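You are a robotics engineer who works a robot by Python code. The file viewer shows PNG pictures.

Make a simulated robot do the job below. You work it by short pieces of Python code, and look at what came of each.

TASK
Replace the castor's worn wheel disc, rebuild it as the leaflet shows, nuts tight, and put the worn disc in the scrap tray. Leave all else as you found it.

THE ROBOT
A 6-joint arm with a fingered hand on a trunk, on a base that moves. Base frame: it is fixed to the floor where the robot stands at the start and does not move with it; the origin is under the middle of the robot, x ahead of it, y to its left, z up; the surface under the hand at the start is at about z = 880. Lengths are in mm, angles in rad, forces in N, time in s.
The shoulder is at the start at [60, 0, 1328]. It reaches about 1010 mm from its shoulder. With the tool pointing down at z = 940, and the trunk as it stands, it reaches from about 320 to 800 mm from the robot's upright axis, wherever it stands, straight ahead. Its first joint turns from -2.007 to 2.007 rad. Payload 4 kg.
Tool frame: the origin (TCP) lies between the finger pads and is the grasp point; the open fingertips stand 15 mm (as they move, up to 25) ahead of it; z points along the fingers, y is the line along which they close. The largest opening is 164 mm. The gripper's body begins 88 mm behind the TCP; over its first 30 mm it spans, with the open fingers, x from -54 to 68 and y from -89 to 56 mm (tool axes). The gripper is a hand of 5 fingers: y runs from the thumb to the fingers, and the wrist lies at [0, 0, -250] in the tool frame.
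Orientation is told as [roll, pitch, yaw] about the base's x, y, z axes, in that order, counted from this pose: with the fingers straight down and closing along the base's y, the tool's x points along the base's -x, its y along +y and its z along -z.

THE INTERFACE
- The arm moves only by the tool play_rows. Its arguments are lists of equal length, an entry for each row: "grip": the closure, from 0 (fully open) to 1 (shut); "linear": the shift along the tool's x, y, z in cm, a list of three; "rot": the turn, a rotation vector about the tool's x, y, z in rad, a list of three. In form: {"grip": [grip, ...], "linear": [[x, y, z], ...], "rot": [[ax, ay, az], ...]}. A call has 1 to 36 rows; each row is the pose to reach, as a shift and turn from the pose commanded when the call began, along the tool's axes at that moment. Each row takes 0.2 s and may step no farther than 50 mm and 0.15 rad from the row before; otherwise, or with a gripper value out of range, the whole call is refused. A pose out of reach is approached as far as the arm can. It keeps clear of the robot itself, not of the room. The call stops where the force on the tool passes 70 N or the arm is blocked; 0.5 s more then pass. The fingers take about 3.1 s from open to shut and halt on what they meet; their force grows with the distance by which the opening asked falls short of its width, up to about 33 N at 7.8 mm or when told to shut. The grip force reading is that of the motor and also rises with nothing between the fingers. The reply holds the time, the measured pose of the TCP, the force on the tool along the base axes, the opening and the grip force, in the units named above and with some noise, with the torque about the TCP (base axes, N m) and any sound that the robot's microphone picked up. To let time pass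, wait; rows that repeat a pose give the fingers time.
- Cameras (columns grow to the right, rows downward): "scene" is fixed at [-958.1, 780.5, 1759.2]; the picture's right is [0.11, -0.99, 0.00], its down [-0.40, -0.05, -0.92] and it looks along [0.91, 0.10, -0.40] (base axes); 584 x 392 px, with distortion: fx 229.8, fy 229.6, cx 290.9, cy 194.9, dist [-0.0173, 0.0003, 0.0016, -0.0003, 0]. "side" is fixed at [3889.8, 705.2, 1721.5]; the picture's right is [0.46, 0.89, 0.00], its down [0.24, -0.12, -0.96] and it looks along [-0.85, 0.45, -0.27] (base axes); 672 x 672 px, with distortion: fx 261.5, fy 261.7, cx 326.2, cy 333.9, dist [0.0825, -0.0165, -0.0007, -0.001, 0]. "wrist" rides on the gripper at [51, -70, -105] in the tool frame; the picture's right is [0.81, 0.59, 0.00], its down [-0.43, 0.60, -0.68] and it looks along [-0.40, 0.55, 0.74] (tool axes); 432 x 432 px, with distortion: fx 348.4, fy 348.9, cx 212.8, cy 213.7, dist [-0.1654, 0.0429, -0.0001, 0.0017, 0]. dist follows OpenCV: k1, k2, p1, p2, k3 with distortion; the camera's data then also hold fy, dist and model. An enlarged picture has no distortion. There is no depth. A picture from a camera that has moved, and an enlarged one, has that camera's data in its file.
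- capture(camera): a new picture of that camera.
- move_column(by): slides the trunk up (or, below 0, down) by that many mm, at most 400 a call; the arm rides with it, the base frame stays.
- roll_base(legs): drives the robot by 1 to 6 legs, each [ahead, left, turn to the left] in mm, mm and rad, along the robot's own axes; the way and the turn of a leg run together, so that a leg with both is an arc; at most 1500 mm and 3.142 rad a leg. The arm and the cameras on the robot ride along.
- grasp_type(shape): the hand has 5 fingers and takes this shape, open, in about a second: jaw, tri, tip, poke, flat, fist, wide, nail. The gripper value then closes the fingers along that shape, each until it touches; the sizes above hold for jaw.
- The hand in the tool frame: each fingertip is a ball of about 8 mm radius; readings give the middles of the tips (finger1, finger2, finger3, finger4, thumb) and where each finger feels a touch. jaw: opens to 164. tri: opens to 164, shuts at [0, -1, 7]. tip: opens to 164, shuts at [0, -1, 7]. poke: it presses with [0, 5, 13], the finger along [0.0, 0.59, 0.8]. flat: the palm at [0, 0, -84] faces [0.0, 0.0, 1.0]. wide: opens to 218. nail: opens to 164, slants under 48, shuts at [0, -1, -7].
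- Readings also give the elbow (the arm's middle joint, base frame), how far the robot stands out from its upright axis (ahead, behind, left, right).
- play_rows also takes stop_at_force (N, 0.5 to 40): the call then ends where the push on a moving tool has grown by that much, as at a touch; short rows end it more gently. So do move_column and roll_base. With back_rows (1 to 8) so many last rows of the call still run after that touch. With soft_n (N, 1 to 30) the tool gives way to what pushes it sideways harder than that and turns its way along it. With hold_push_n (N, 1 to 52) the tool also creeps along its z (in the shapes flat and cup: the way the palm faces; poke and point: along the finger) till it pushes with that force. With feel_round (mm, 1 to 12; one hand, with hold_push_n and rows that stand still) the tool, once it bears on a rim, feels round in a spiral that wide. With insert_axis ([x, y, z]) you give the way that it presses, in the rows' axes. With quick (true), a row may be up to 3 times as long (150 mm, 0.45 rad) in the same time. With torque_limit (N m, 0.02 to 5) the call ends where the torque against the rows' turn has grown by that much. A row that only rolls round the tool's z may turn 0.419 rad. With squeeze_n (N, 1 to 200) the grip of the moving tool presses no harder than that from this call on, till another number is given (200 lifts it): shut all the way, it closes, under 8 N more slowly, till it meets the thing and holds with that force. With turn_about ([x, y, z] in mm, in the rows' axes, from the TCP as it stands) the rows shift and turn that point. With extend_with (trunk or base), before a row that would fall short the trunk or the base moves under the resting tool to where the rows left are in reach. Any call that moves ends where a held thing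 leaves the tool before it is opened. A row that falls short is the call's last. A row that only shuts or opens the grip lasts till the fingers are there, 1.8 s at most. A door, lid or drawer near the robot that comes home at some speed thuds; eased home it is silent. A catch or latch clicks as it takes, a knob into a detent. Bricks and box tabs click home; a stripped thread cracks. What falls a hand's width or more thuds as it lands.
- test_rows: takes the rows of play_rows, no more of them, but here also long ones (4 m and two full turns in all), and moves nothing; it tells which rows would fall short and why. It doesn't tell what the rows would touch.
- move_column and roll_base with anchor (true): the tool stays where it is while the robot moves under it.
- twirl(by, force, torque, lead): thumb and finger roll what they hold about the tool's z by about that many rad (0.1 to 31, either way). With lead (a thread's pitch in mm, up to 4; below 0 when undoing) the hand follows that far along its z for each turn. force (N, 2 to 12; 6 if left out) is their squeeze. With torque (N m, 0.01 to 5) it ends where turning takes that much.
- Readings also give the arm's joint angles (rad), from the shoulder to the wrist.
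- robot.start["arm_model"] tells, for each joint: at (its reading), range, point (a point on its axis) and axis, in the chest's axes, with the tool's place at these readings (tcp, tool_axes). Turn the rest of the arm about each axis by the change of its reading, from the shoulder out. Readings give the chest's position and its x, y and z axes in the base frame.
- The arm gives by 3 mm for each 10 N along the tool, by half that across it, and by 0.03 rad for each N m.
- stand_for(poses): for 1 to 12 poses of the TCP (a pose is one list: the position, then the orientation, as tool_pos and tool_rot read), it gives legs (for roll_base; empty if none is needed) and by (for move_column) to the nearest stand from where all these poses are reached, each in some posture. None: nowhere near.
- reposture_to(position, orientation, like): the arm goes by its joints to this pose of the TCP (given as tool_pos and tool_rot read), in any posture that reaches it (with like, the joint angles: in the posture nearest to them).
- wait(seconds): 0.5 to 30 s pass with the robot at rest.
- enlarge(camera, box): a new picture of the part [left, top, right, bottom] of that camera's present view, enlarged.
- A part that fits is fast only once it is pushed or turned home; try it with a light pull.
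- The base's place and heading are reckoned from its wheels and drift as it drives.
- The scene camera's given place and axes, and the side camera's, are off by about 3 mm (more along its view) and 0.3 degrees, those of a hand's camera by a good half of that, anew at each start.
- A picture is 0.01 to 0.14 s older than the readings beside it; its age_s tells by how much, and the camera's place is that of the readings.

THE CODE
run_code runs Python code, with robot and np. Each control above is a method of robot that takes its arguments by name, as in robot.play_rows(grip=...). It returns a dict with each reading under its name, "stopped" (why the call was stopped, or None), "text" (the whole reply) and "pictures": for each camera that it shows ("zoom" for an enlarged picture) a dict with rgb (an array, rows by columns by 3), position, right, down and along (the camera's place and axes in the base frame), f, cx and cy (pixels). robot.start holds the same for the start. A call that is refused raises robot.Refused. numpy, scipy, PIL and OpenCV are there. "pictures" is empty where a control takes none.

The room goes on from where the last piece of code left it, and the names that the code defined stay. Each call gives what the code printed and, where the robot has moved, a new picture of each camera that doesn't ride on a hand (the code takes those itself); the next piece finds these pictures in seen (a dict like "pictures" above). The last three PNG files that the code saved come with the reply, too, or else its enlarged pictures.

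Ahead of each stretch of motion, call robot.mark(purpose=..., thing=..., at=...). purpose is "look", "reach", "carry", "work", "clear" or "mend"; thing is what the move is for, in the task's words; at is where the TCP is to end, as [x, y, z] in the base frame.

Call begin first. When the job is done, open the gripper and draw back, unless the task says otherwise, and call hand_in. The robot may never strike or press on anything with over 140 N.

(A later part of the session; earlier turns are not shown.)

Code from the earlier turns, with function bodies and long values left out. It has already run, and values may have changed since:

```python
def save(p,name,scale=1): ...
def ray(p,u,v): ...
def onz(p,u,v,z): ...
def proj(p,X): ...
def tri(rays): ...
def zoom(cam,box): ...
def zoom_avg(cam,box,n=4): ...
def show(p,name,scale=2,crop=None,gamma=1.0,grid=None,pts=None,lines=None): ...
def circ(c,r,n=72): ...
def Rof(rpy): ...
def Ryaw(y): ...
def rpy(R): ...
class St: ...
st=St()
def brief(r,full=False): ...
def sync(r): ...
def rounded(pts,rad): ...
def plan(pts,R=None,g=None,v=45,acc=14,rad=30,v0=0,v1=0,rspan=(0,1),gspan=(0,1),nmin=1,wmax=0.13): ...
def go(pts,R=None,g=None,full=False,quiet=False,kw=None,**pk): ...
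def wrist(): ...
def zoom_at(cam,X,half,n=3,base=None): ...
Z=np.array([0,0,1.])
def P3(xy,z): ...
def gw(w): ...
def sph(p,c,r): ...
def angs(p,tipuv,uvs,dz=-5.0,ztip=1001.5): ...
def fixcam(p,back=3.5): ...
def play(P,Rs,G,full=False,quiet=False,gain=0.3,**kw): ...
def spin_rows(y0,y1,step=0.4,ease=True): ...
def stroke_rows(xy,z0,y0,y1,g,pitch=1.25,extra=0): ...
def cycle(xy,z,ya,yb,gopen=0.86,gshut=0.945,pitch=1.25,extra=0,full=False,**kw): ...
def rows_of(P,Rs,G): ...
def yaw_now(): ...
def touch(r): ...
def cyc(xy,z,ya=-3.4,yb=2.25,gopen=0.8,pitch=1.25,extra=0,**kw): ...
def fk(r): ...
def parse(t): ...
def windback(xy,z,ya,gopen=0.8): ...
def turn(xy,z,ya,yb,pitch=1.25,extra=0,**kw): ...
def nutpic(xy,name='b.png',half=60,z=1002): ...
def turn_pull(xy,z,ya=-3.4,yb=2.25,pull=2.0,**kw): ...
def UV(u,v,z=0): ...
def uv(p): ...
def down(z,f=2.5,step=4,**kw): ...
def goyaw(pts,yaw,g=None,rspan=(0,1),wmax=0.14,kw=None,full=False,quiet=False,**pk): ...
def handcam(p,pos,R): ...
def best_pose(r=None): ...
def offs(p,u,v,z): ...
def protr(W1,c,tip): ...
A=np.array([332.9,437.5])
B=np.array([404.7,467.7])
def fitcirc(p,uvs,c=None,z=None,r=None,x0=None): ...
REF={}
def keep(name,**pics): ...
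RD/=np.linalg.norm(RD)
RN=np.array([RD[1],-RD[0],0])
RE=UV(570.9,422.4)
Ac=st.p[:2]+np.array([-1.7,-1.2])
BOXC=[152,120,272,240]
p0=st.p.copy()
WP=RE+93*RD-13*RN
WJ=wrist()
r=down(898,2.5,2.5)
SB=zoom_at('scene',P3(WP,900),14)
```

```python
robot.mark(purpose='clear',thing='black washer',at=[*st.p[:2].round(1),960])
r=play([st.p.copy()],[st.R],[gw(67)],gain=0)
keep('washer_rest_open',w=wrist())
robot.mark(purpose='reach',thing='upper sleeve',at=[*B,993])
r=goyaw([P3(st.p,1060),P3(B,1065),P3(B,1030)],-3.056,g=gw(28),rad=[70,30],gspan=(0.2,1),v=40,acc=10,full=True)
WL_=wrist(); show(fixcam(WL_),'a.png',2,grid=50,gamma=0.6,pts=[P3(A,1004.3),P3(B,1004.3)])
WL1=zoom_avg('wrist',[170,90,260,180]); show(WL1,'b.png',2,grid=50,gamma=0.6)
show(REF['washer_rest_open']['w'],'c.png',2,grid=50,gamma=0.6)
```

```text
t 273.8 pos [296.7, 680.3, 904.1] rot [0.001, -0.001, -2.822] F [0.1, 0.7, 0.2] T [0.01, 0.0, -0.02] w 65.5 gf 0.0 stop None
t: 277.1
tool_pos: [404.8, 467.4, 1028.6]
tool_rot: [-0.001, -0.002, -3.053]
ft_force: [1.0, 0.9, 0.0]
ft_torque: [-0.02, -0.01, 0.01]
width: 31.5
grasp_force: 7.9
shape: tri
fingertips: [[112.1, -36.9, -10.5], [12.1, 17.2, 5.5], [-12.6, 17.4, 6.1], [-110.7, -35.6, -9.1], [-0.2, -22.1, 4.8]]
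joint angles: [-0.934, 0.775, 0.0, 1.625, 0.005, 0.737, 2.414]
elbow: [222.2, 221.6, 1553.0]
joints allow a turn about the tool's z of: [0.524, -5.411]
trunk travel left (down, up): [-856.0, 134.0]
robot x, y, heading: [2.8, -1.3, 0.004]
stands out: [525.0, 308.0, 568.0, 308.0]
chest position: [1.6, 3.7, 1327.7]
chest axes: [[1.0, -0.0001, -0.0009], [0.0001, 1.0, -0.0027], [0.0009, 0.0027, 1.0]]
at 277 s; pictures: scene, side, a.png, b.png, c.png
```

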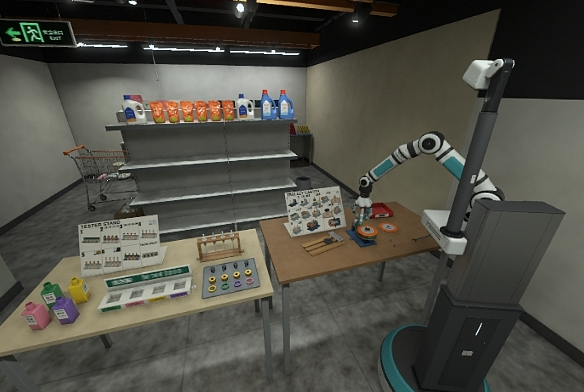

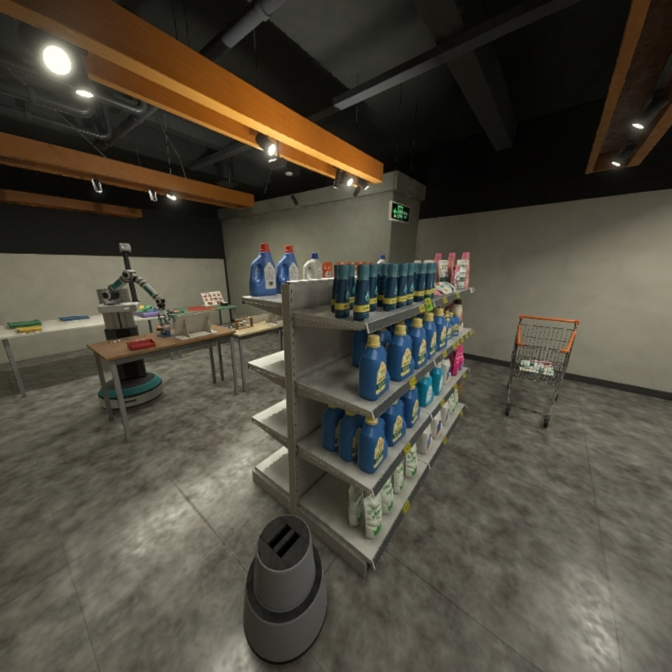

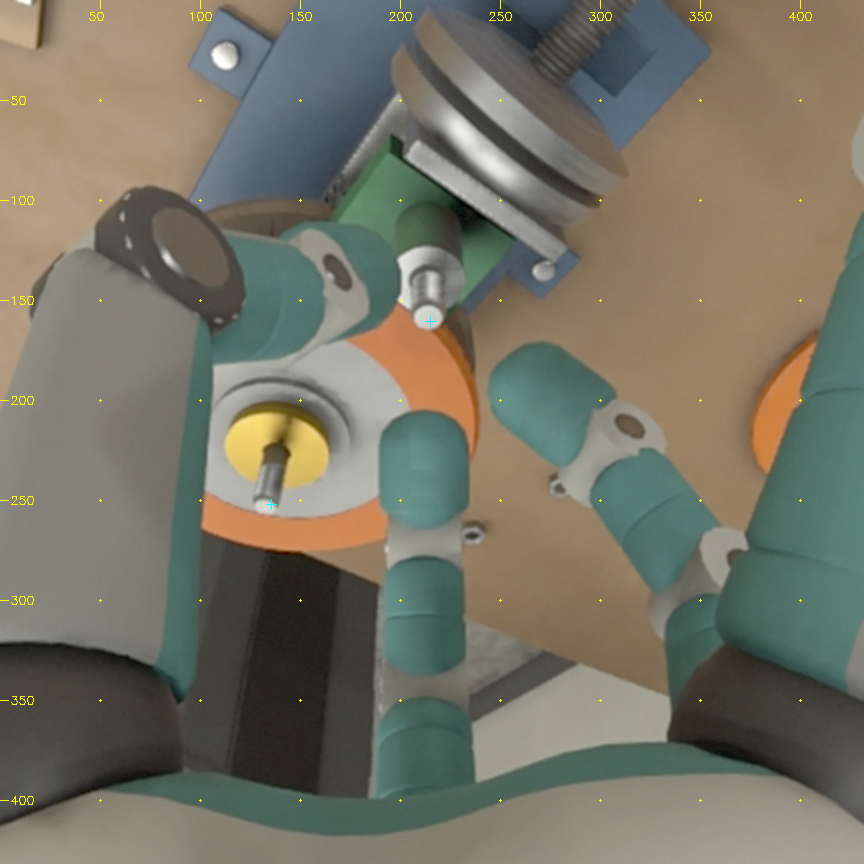

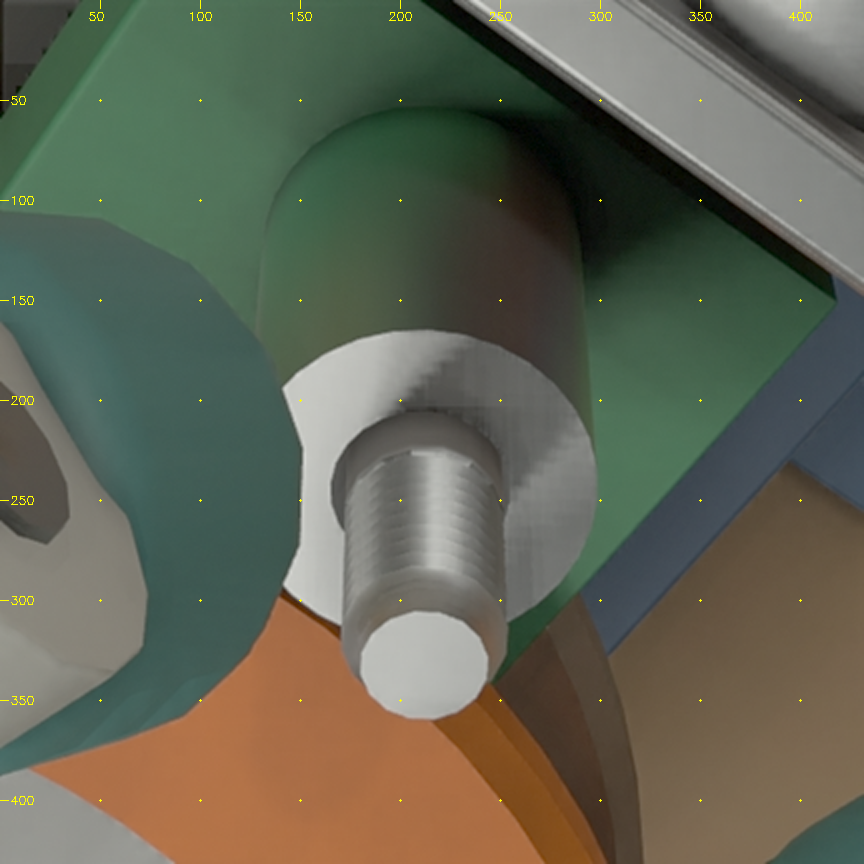

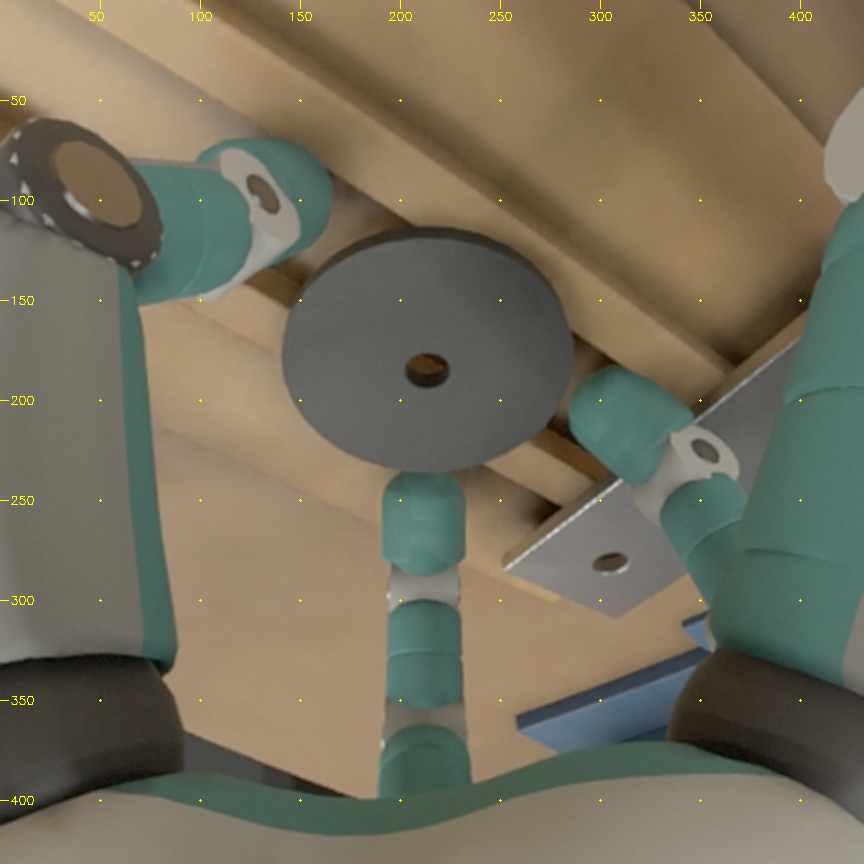

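```python
o=offs(WL1,212,332.5,1004.3); print(o,best_pose()[0],st.p)
WL2=zoom_avg('wrist',[100,180,180,260]); show(WL2,'c.png',2,grid=50,gamma=0.6)
Bc=st.p[:2]+0.8*o
r=go([P3(Bc,993.5)],acc=8,kw=dict(gain=0)); print(r.get('touch'),fk(r))
r=play([st.p.copy()]*2,[st.R]*2,[0.9,1.0],squeeze_n=8,gain=0); print(r.get('touch'),r['fingertips'])
keep('sleeve_seated',c=zoom_avg('wrist',BOXC),w=wrist()); show(REF['sleeve_seated']['w'],'a.png',2,grid=50,gamma=0.6)
S_=UV(520,125)[:2]
robot.mark(purpose='carry',thing='upper sleeve',at=[*S_.round(1),909])
p0=st.p.copy()
r=play([p0+Z*d for d in (2,7,15,25,35,44,50)],[st.R]*7,[1.0]*7,stop_at_force=8,gain=0); print(r.get('touch'))
keep('sleeve_up',c=zoom_avg('wrist',BOXC),w=wrist()); show(REF['sleeve_up']['w'],'b.png',2,grid=50,gamma=0.6)
```

```text
[ 0.46 -0.26] [ 404.53130498  467.79116322 1028.8366123 ] [ 404.7  467.7 1030. ]
t 279.3 pos [405.2, 469.0, 993.5] rot [-0.001, -0.002, -3.053] F [0.1, 0.3, -0.3] T [0.01, -0.03, 0.03] w 27.5 gf 0.1 stop None
None [403.42730014 467.59475801 994.09318277]
t 280.8 pos [405.2, 469.0, 993.3] rot [-0.001, -0.002, -3.053] F [-0.2, 0.0, 0.4] T [0.01, 0.02, 0.01] w 13.1 gf 7.7 stop None
[None, [3.7, 6.7, 7.1], [-4.7, 7.8, 5.4], None, [0.0, -7.8, 6.4]] [[108.2, -34.8, -6.5], [7.5, 10.3, 6.8], [-8.6, 12.3, 6.3], [-108.0, -35.6, -7.1], [0.2, -13.7, 6.3]]
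t 283.4 pos [404.7, 467.7, 1042.2] rot [-0.001, -0.002, -3.053] F [1.0, 0.7, -0.6] T [0.04, 0.02, -0.02] w 13.5 gf 8.3 stop None
[None, [4.6, 7.3, 7.6], [-5.0, 7.7, 6.1], None, [-0.1, -7.8, 6.2]]
at 283 s; pictures: scene, side, c.png, a.png, b.png
```

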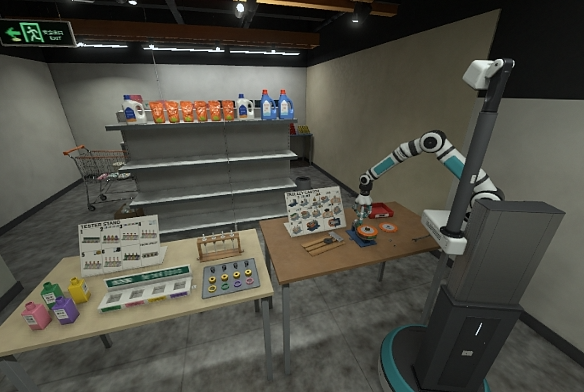

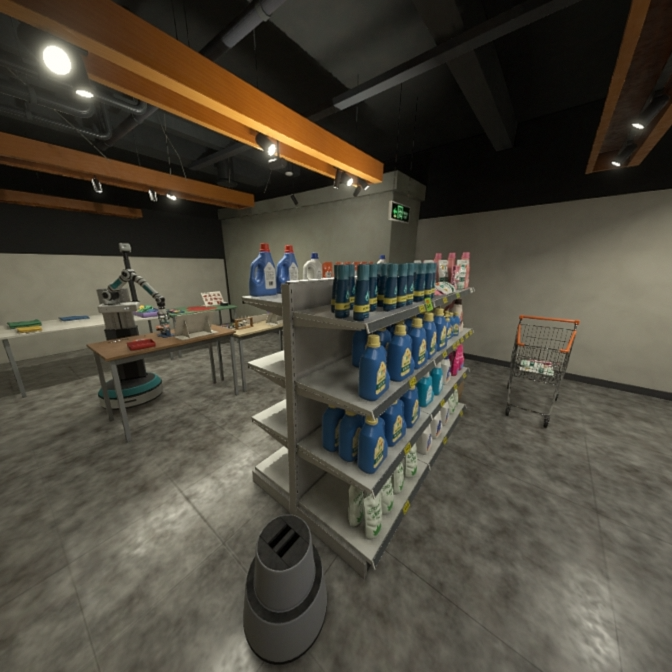

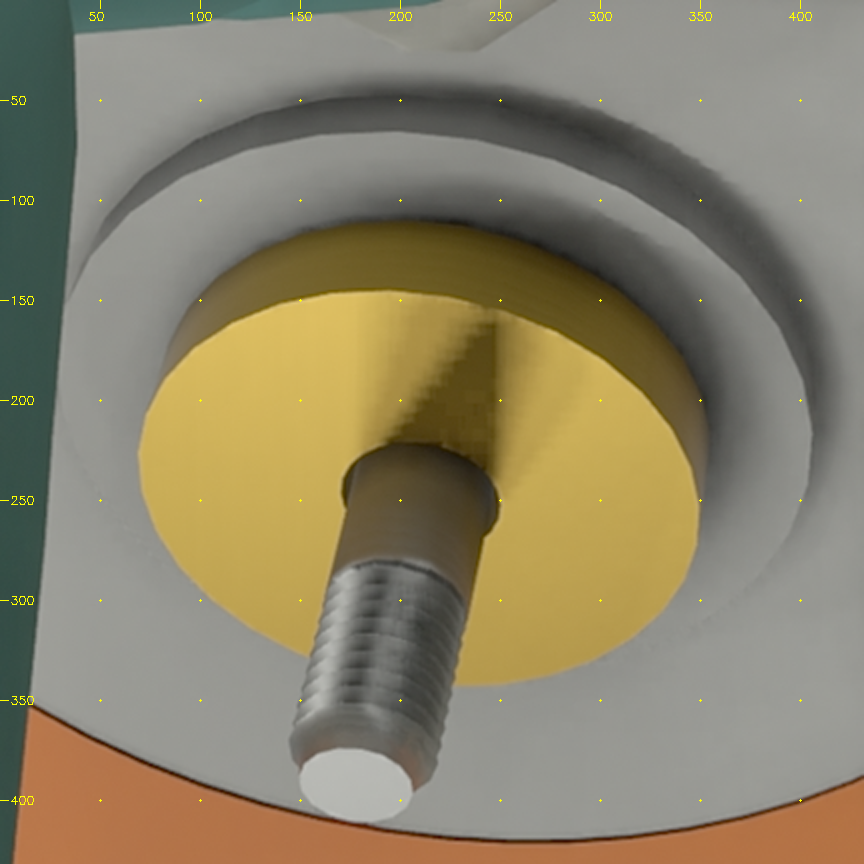

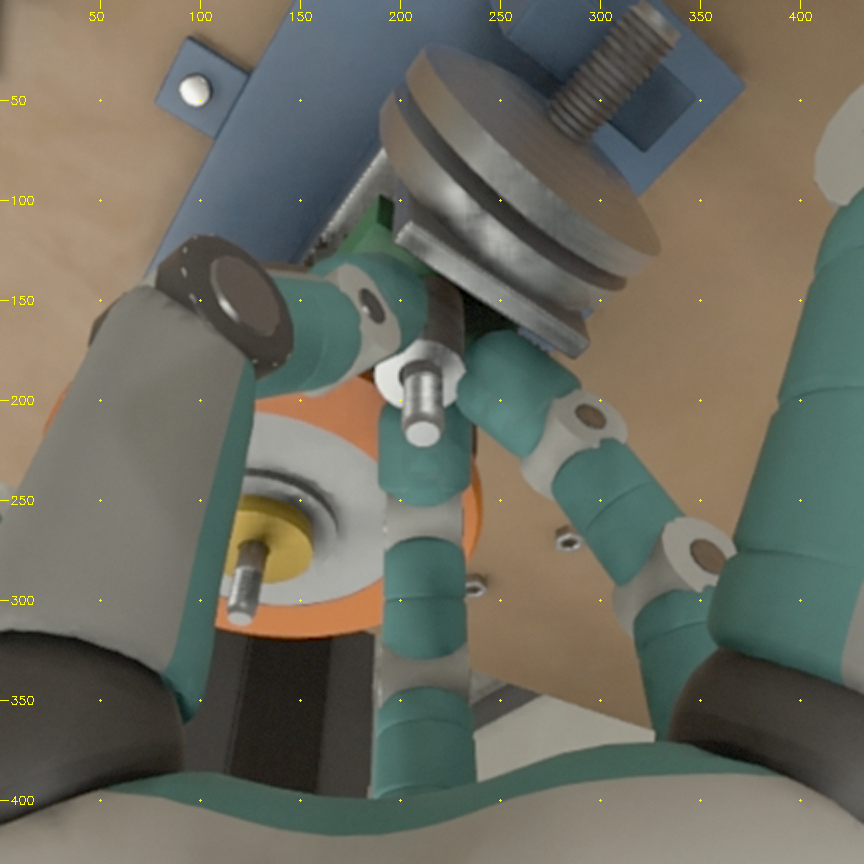

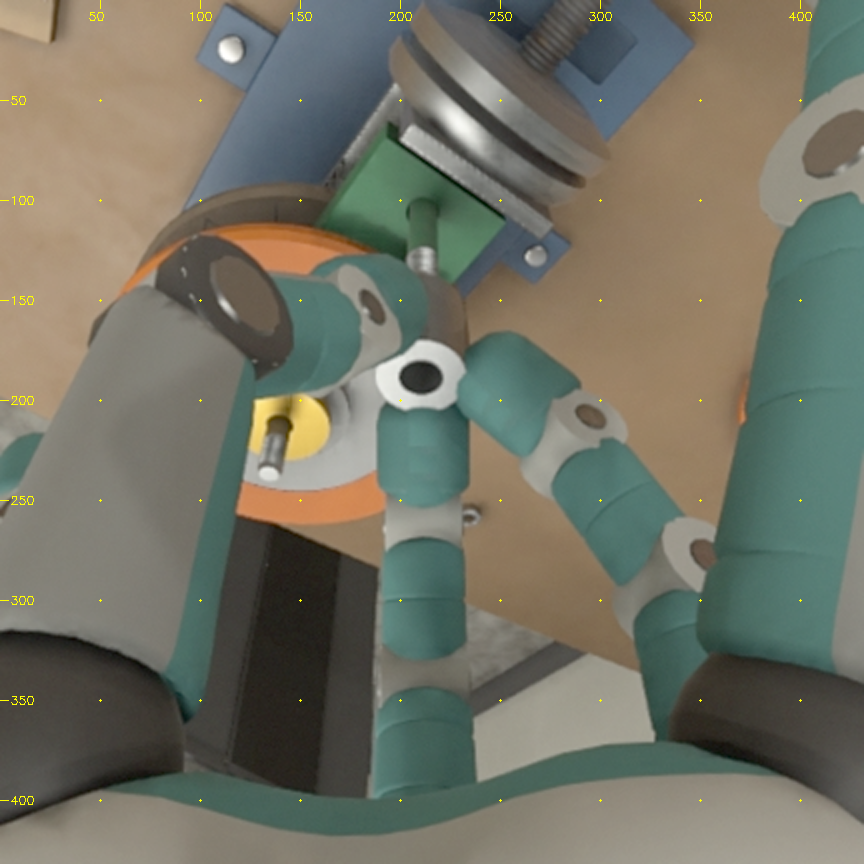

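```python
r=go([P3(st.p,1062),P3(S_,1058),P3(S_,918)],rad=[15,65],v=38,acc=9,v1=3); print(r.get('touch'))
r=down(903,2.5,2.5); print(r.get('touch'),fk(r),st.p)
keep('sleeve_rest',w=wrist())
SB=zoom_at('scene',P3(S_,900),14); show(SB,'b.png',2,grid=50,gamma=0.7)
show(REF['sleeve_rest']['w'],'a.png',2,grid=50,gamma=0.6)
```

```text
t 286.1 pos [432.1, 319.0, 917.7] rot [-0.001, -0.002, -3.053] F [0.4, -0.1, -0.3] T [0.01, 0.0, -0.01] w 13.8 gf 8.2 stop None
[None, [5.2, 7.0, 6.9], [-5.1, 9.2, 6.7], None, [0.0, -8.0, 5.3]]
t 287.9 pos [431.8, 318.6, 906.9] rot [-0.001, -0.002, -3.053] F [0.1, 0.7, 1.5] T [0.01, 0.02, 0.02] w 13.7 gf 8.4 stop stopped in row 6: the force on the tool changed by as much as was asked; the commanded pose now lies on the row's line, as far along as the tool got
[None, [3.3, 7.6, 6.5], [-4.6, 9.2, 4.9], None, [0.3, -8.1, 6.6]] [430.46838624 317.40003948 907.61902441] [430.27442409 317.63016225 906.875     ]
at 288 s; pictures: scene, side, b.png, a.png
```

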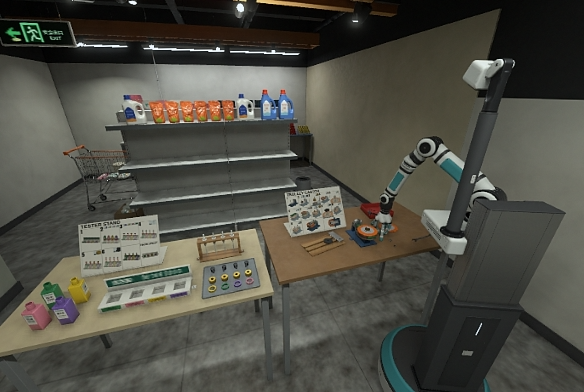

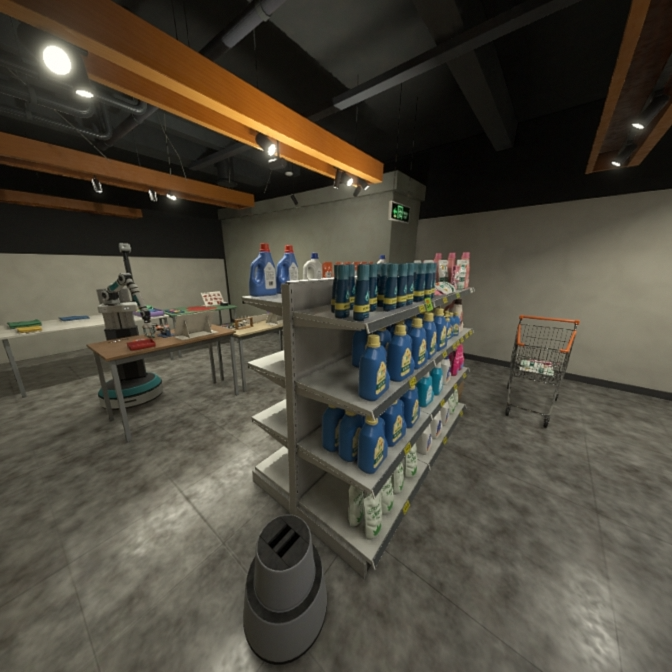

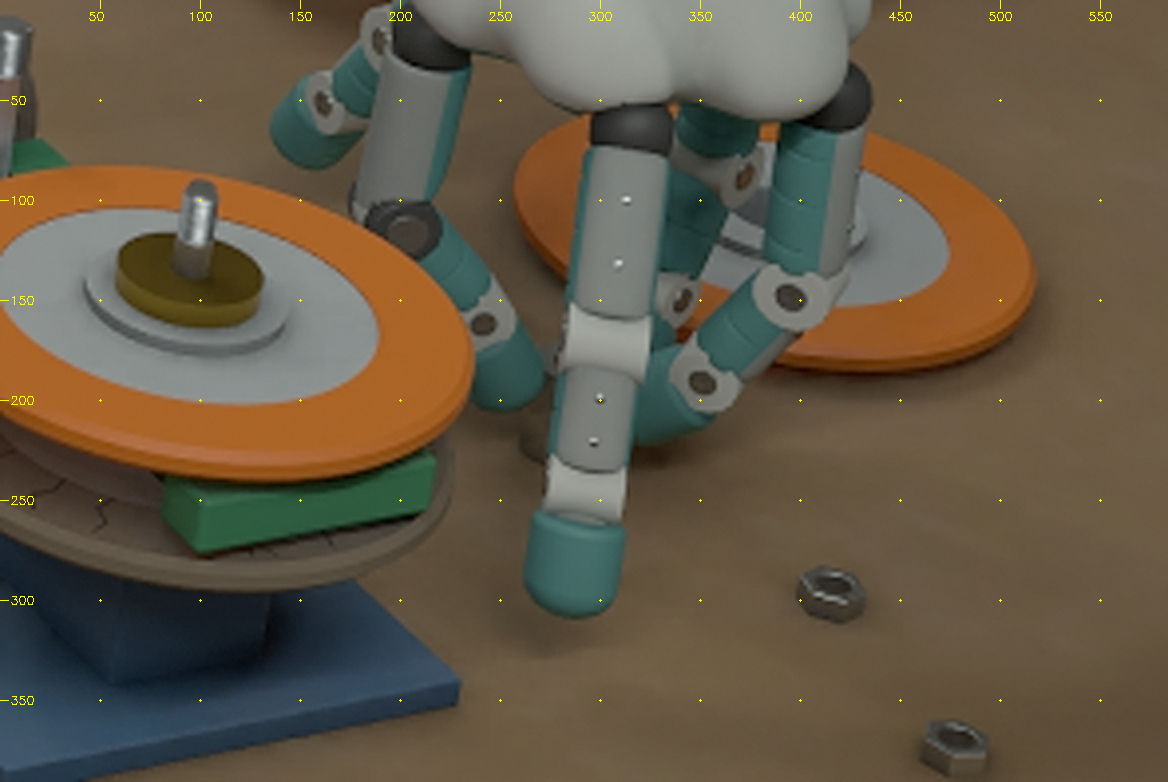

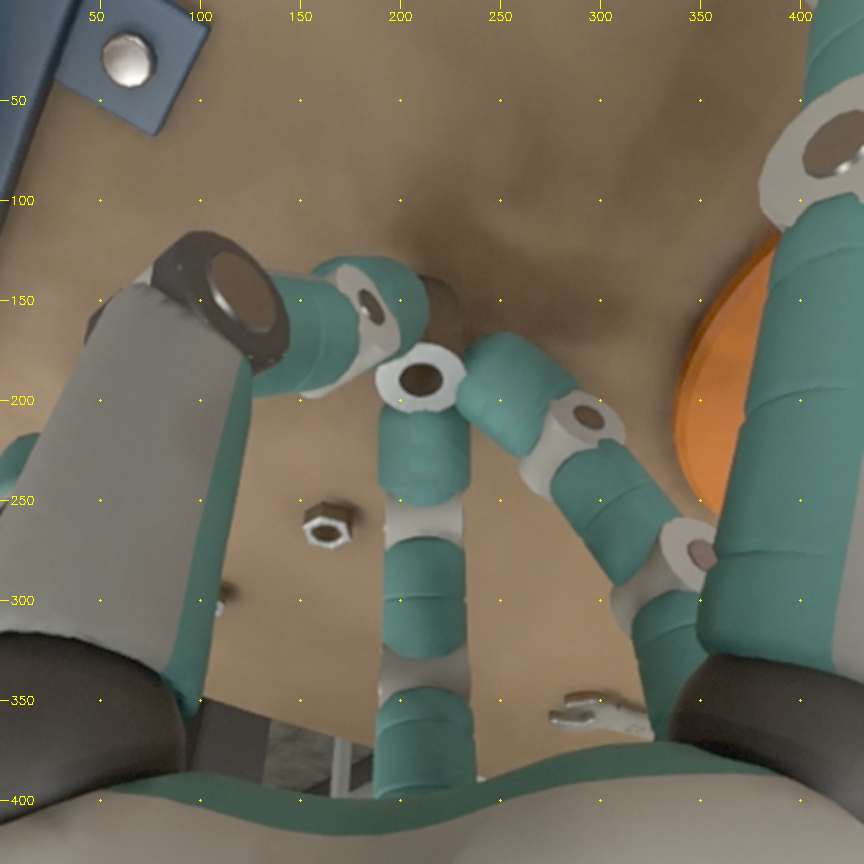

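```python
robot.mark(purpose='clear',thing='upper sleeve',at=[*S_.round(1),960])
r=play([st.p.copy()],[st.R],[gw(28)],gain=0)
keep('sleeve_rest_open',w=wrist())
robot.mark(purpose='reach',thing='upper wheel disc',at=[*A,978])
YD=-2.428
r=goyaw([P3(st.p,1055),P3(A,1055),P3(A,1020)],YD,g=gw(146),rad=[60,30],gspan=(0.1,1),v=36,acc=9,nmin=14,full=True)
WM=wrist(); show(fixcam(WM),'a.png',2,grid=50,gamma=0.6,pts=[P3(A,1004.3),P3(B,1004.3)])
WM1=zoom_avg('wrist',[155,85,275,205]); show(WM1,'b.png',2,grid=50,gamma=0.6)
SB=zoom_at('scene',P3(A,970),16); show(SB,'c.png',2,grid=50,gamma=0.7)
```

```text
t 289.8 pos [431.6, 318.4, 906.6] rot [-0.001, -0.002, -3.053] F [-0.7, -0.9, 0.8] T [-0.01, 0.0, -0.01] w 27.5 gf 0.0 stop None
t: 293.0
tool_pos: [334.3, 437.3, 1017.8]
tool_rot: [0.003, 0.001, -2.431]
ft_force: [0.8, -0.3, -1.1]
ft_torque: [0.0, 0.0, 0.01]
width: 86.7
grasp_force: 0.0
shape: tri
fingertips: [[111.7, -36.7, -10.4], [30.4, 41.9, 7.3], [-30.3, 42.1, 6.9], [-111.2, -36.9, -9.1], [0.6, -53.0, 8.2]]
joint angles: [-1.011, 0.674, 0.0, 1.862, -0.007, 0.602, 1.873]
elbow: [192.1, 210.6, 1581.5]
joints allow a turn about the tool's z of: [1.047, -4.887]
trunk travel left (down, up): [-856.0, 134.0]
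robot x, y, heading: [2.8, -1.3, 0.004]
stands out: [418.0, 308.0, 554.0, 308.0]
chest position: [0.9, 3.6, 1326.9]
chest axes: [[1.0, 0.0, -0.0007], [0.0, 1.0, -0.0026], [0.0007, 0.0026, 1.0]]
at 294 s; pictures: scene, side, a.png, b.png, c.png
```

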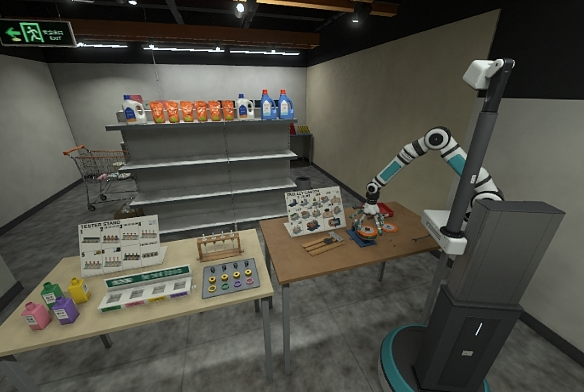

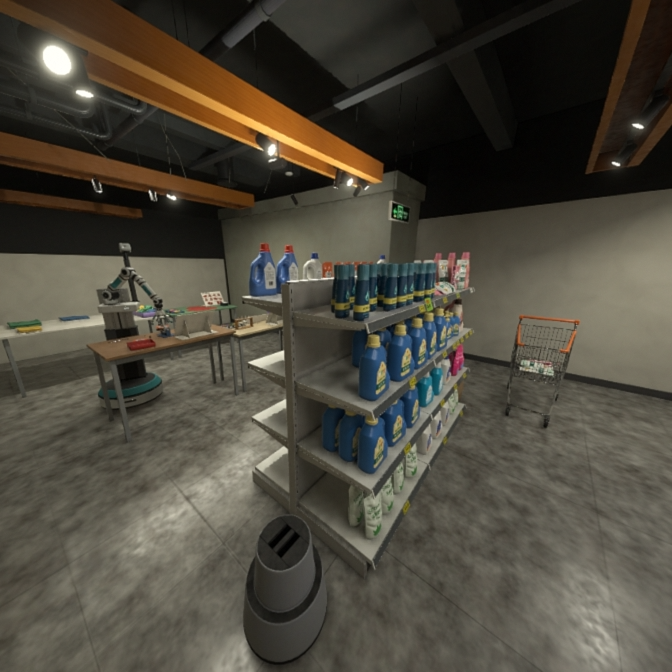

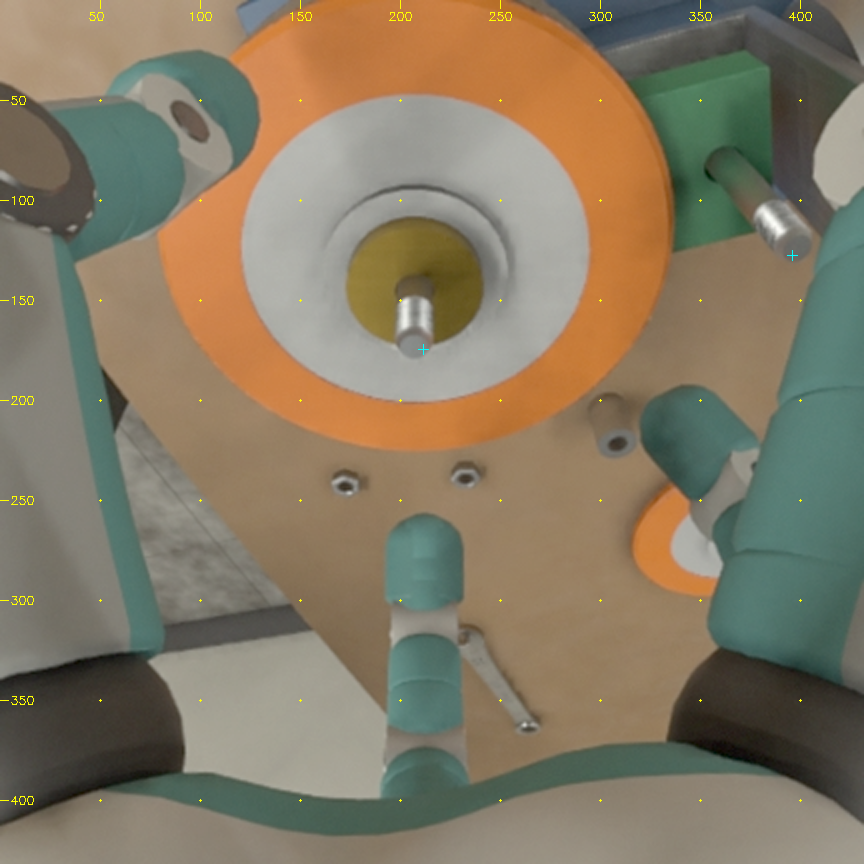

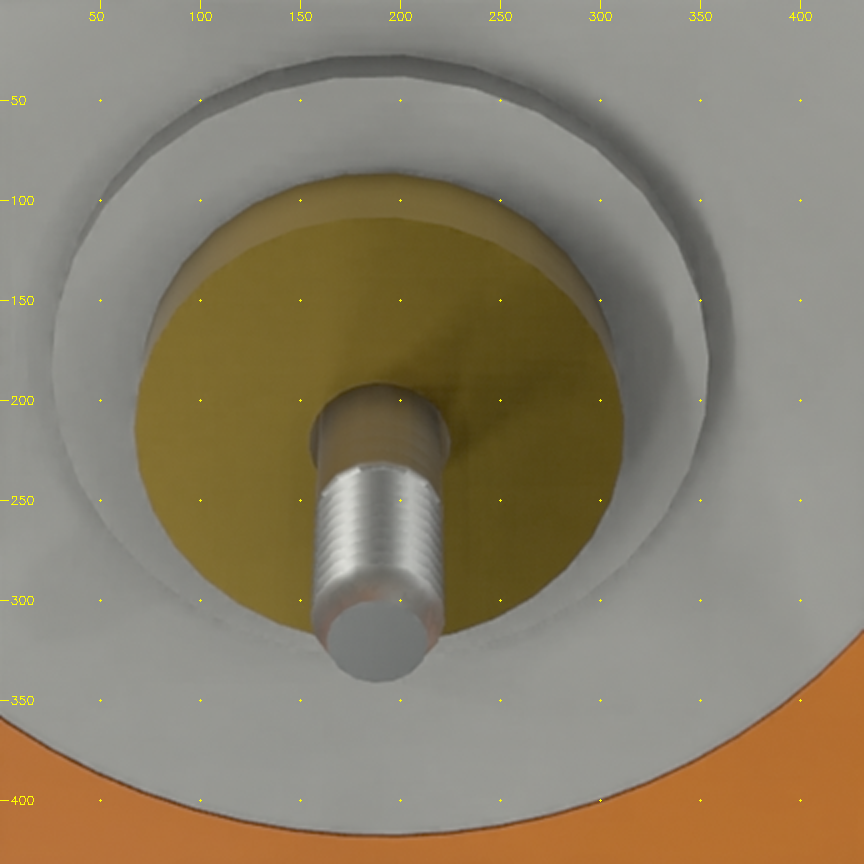

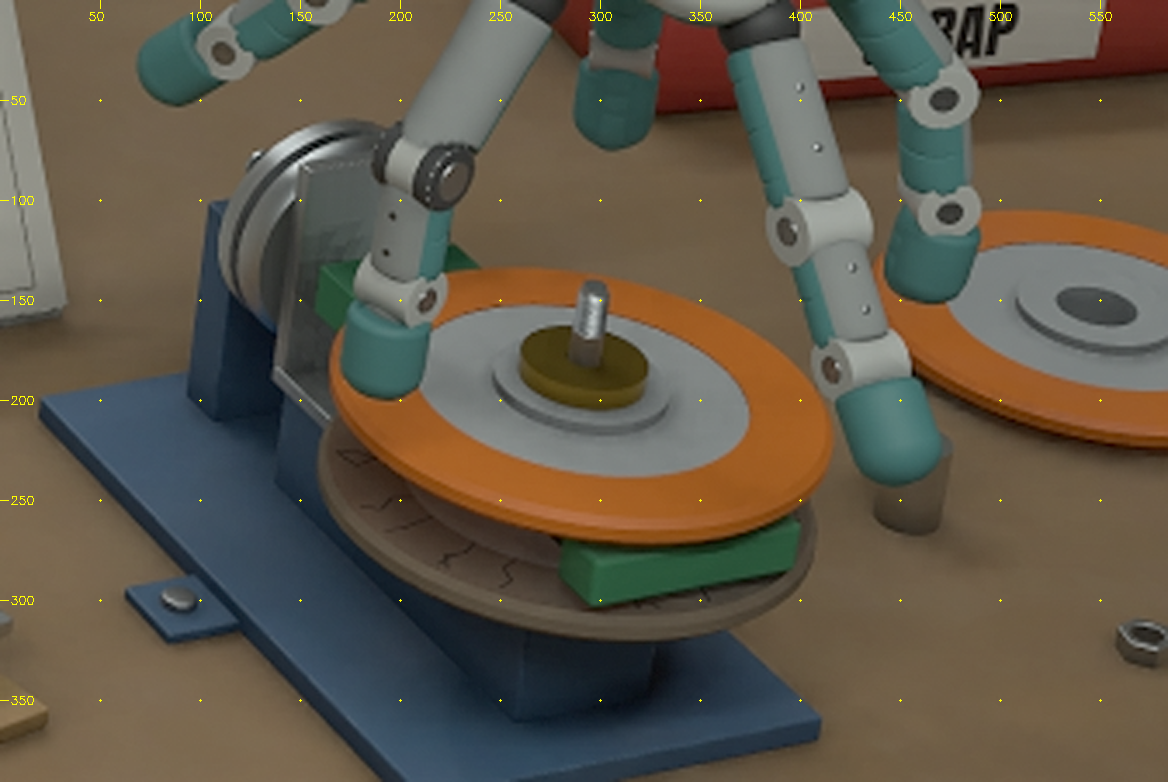

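```python
F1=fixcam(WM1); a=onz(F1,189,320,1004.3); o=offs(WM1,189,320,1004.3); print(a,o,best_pose()[0],st.p)
print('flange top',fitcirc(F1,[(67.5,213),(100,143),(188,108.5),(270,137),(311.5,213),(280,285),(110,290)],c=a[:2]))
print('boss top',fitcirc(F1,[(26.5,180),(75,82),(188,38),(300,83),(354,180),(325,262)],c=a[:2]))
FW=fixcam(WM)
print('grey',fitcirc(FW,[(121,125),(150,65),(205,47),(270,72),(294,125),(270,178),(210,200.5),(150,181)],c=a[:2]))
print('rim',fitcirc(FW,[(79,118),(100,175),(150,213),(210,225),(270,211),(320,166),(336,110)],c=a[:2]))
r=play([st.p+np.array([0.7*o[0],0.7*o[1],-4])],[st.R],[gw(146)],gain=0); 
r=play([st.p.copy()],[st.R],[gw(146)],gain=0,full=True) if r['width']<140 else r
```

```text
[ 331.13604162  437.91432301 1004.3       ] [-2.34  0.36] [ 334.35228299  437.61058008 1017.18334292] [ 333.32  437.44 1019.34]
flange top (array([331.14, 437.91]), 981.68, 16.3, 0.31)
boss top (array([331.14, 437.91]), 975.24, 22.44, 0.5)
grey (array([331.14, 437.91]), 971.92, 43.13, 0.55)
rim (array([331.14, 437.91]), 970.84, 64.25, 1.04)
t 294.4 pos [332.5, 437.1, 1014.1] rot [0.005, 0.001, -2.431] F [-0.5, -0.8, -0.3] T [0.03, -0.01, -0.03] w 144.2 gf 0.2 stop None
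at 294 s; pictures: scene, side
```

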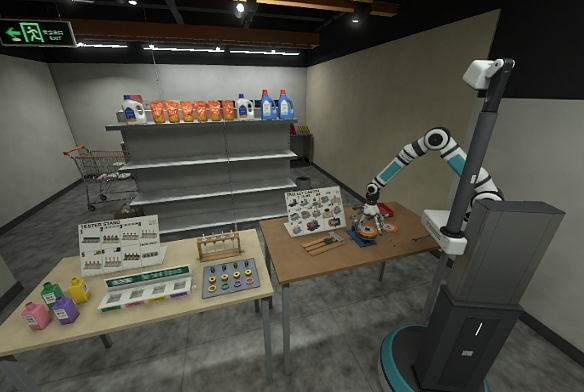

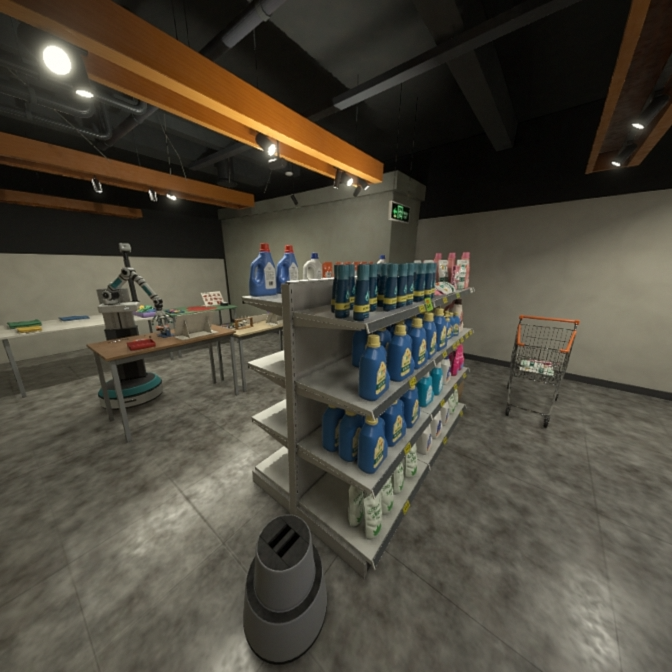

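```python
r=go([P3(st.p,977.6)],acc=8,kw=dict(gain=0)); print(r.get('touch'),fk(r),r['fingertips'])
r=play([st.p.copy()]*2,[st.R]*2,[gw(132),1.0],squeeze_n=12,gain=0); print(r.get('touch'),r['fingertips'])
keep('udisc_seated',c=zoom_avg('wrist',[152,130,272,250]),w=wrist()); show(REF['udisc_seated']['w'],'a.png',2,grid=50,gamma=0.6)
SB=zoom_at('scene',P3(A,970),16); show(SB,'c.png',2,grid=50,gamma=0.7)
```

```text
t 295.7 pos [331.6, 436.2, 977.7] rot [0.003, -0.001, -2.431] F [0.4, 0.5, 0.6] T [-0.02, -0.02, -0.01] w 144.2 gf 0.1 stop None
None [330.94584502 436.42229274 978.30986536] [[111.7, -36.7, -10.4], [47.1, 65.0, 6.2], [-48.0, 64.6, 6.7], [-111.2, -36.9, -9.1], [-0.4, -81.3, 7.1]]
t 298.2 pos [331.7, 436.1, 977.8] rot [0.003, 0.001, -2.431] F [0.6, -0.1, -0.2] T [0.03, -0.02, 0.07] w 116.9 gf 12.3 stop None
[None, [36.2, 49.3, 6.8], [-36.4, 48.9, 7.0], None, [-1.2, -63.4, 7.0]] [[99.0, -32.1, 0.1], [39.3, 52.9, 7.1], [-38.9, 53.2, 6.9], [-101.2, -32.8, -0.8], [0.8, -66.9, 6.7]]
at 298 s; pictures: scene, side, a.png, c.png
```

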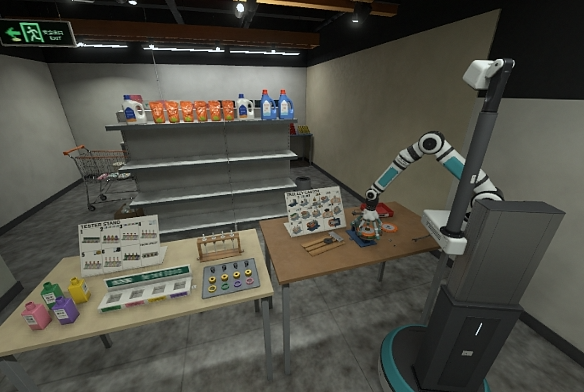

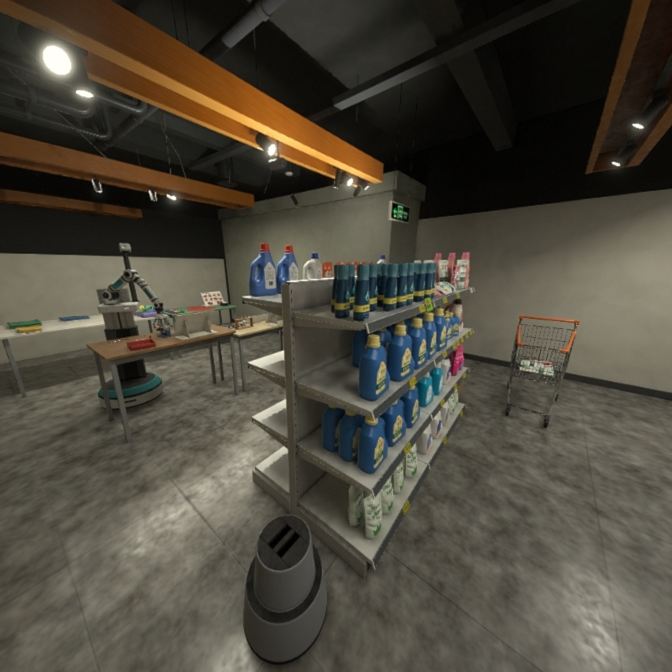

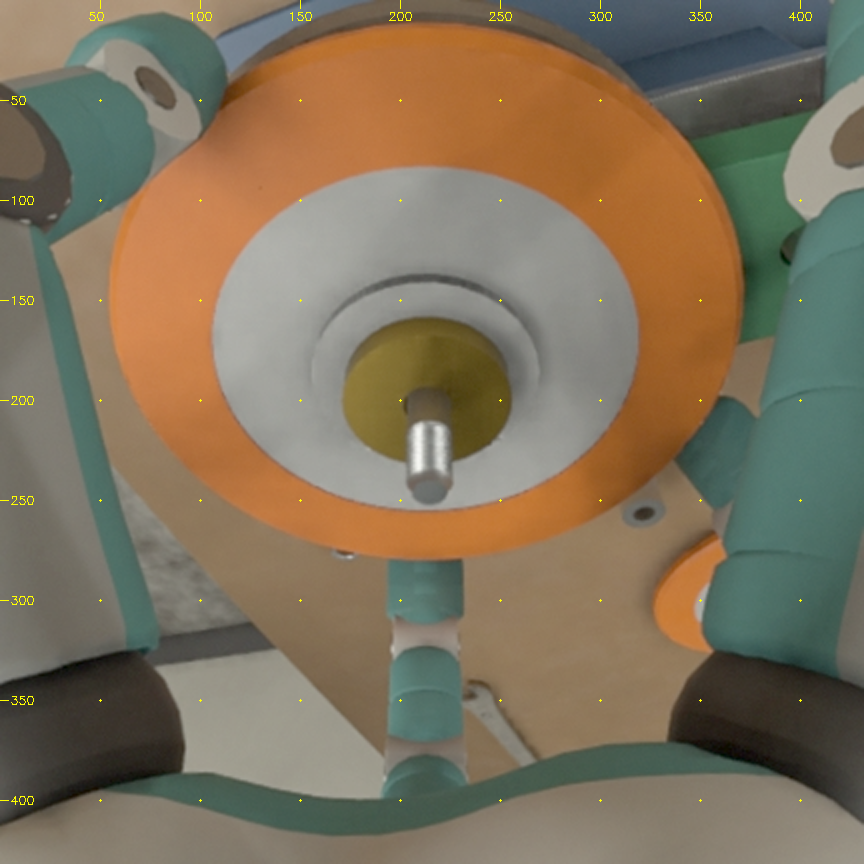

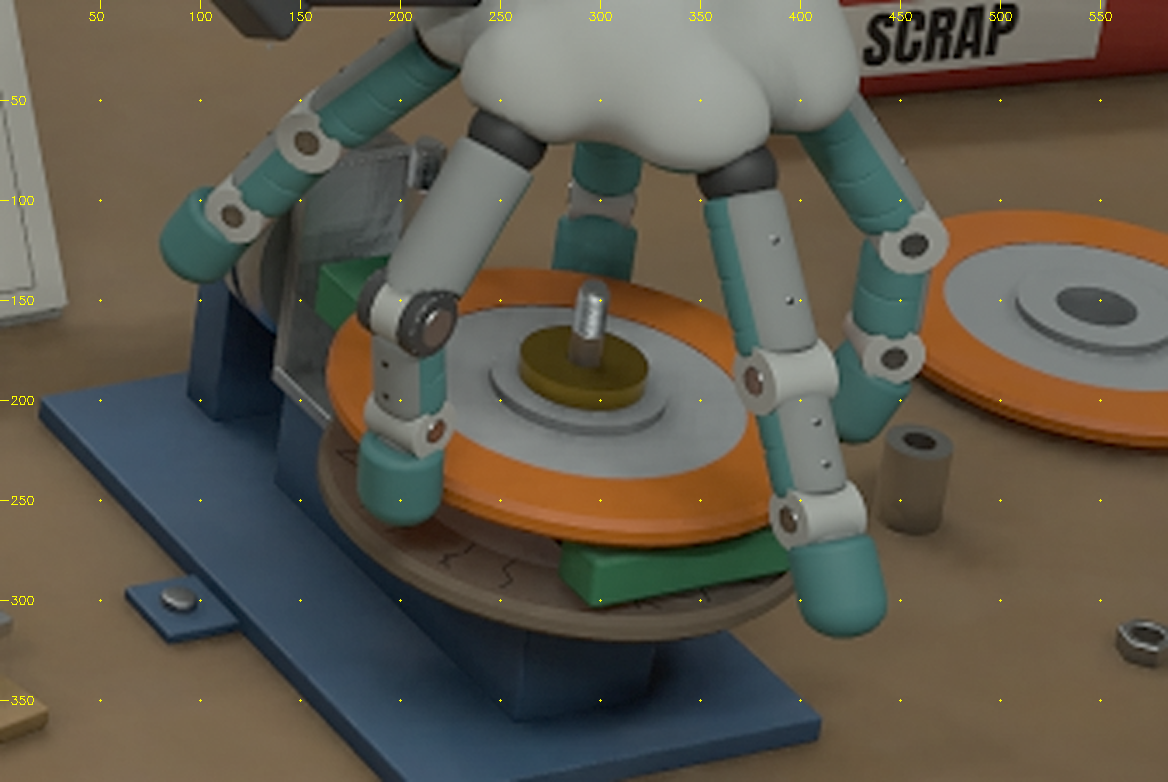

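```python
D1=UV(392,482)[:2]
robot.mark(purpose='carry',thing='upper wheel disc',at=[*D1.round(1),896])
p0=st.p.copy()
r=play([p0+Z*d for d in (2,7,15,25,35,44,50)],[st.R]*7,[1.0]*7,stop_at_force=8,gain=0); print(r.get('touch'))
keep('udisc_up',c=zoom_avg('wrist',[152,130,272,250]),w=wrist()); show(REF['udisc_up']['w'],'a.png',2,grid=50,gamma=0.6)
SB=zoom_at('scene',P3(A,990),16); show(SB,'b.png',2,grid=50,gamma=0.7); REF['udisc_up']['s']=SB
SD=zoom_at('side',P3(A,990),8); show(SD,'c.png',1.5,grid=50,gamma=0.7); REF['udisc_up']['d']=SD
```

```text
t 300.7 pos [331.9, 438.2, 1029.6] rot [0.003, 0.001, -2.431] F [-0.2, 0.4, -2.5] T [-0.02, -0.04, -0.01] w 125.0 gf 12.3 stop None
[None, [36.7, 49.3, 6.6], [-35.6, 49.1, 6.6], None, [-0.3, -63.2, 6.2]]
at 301 s; pictures: scene, side, a.png, b.png, c.png
```

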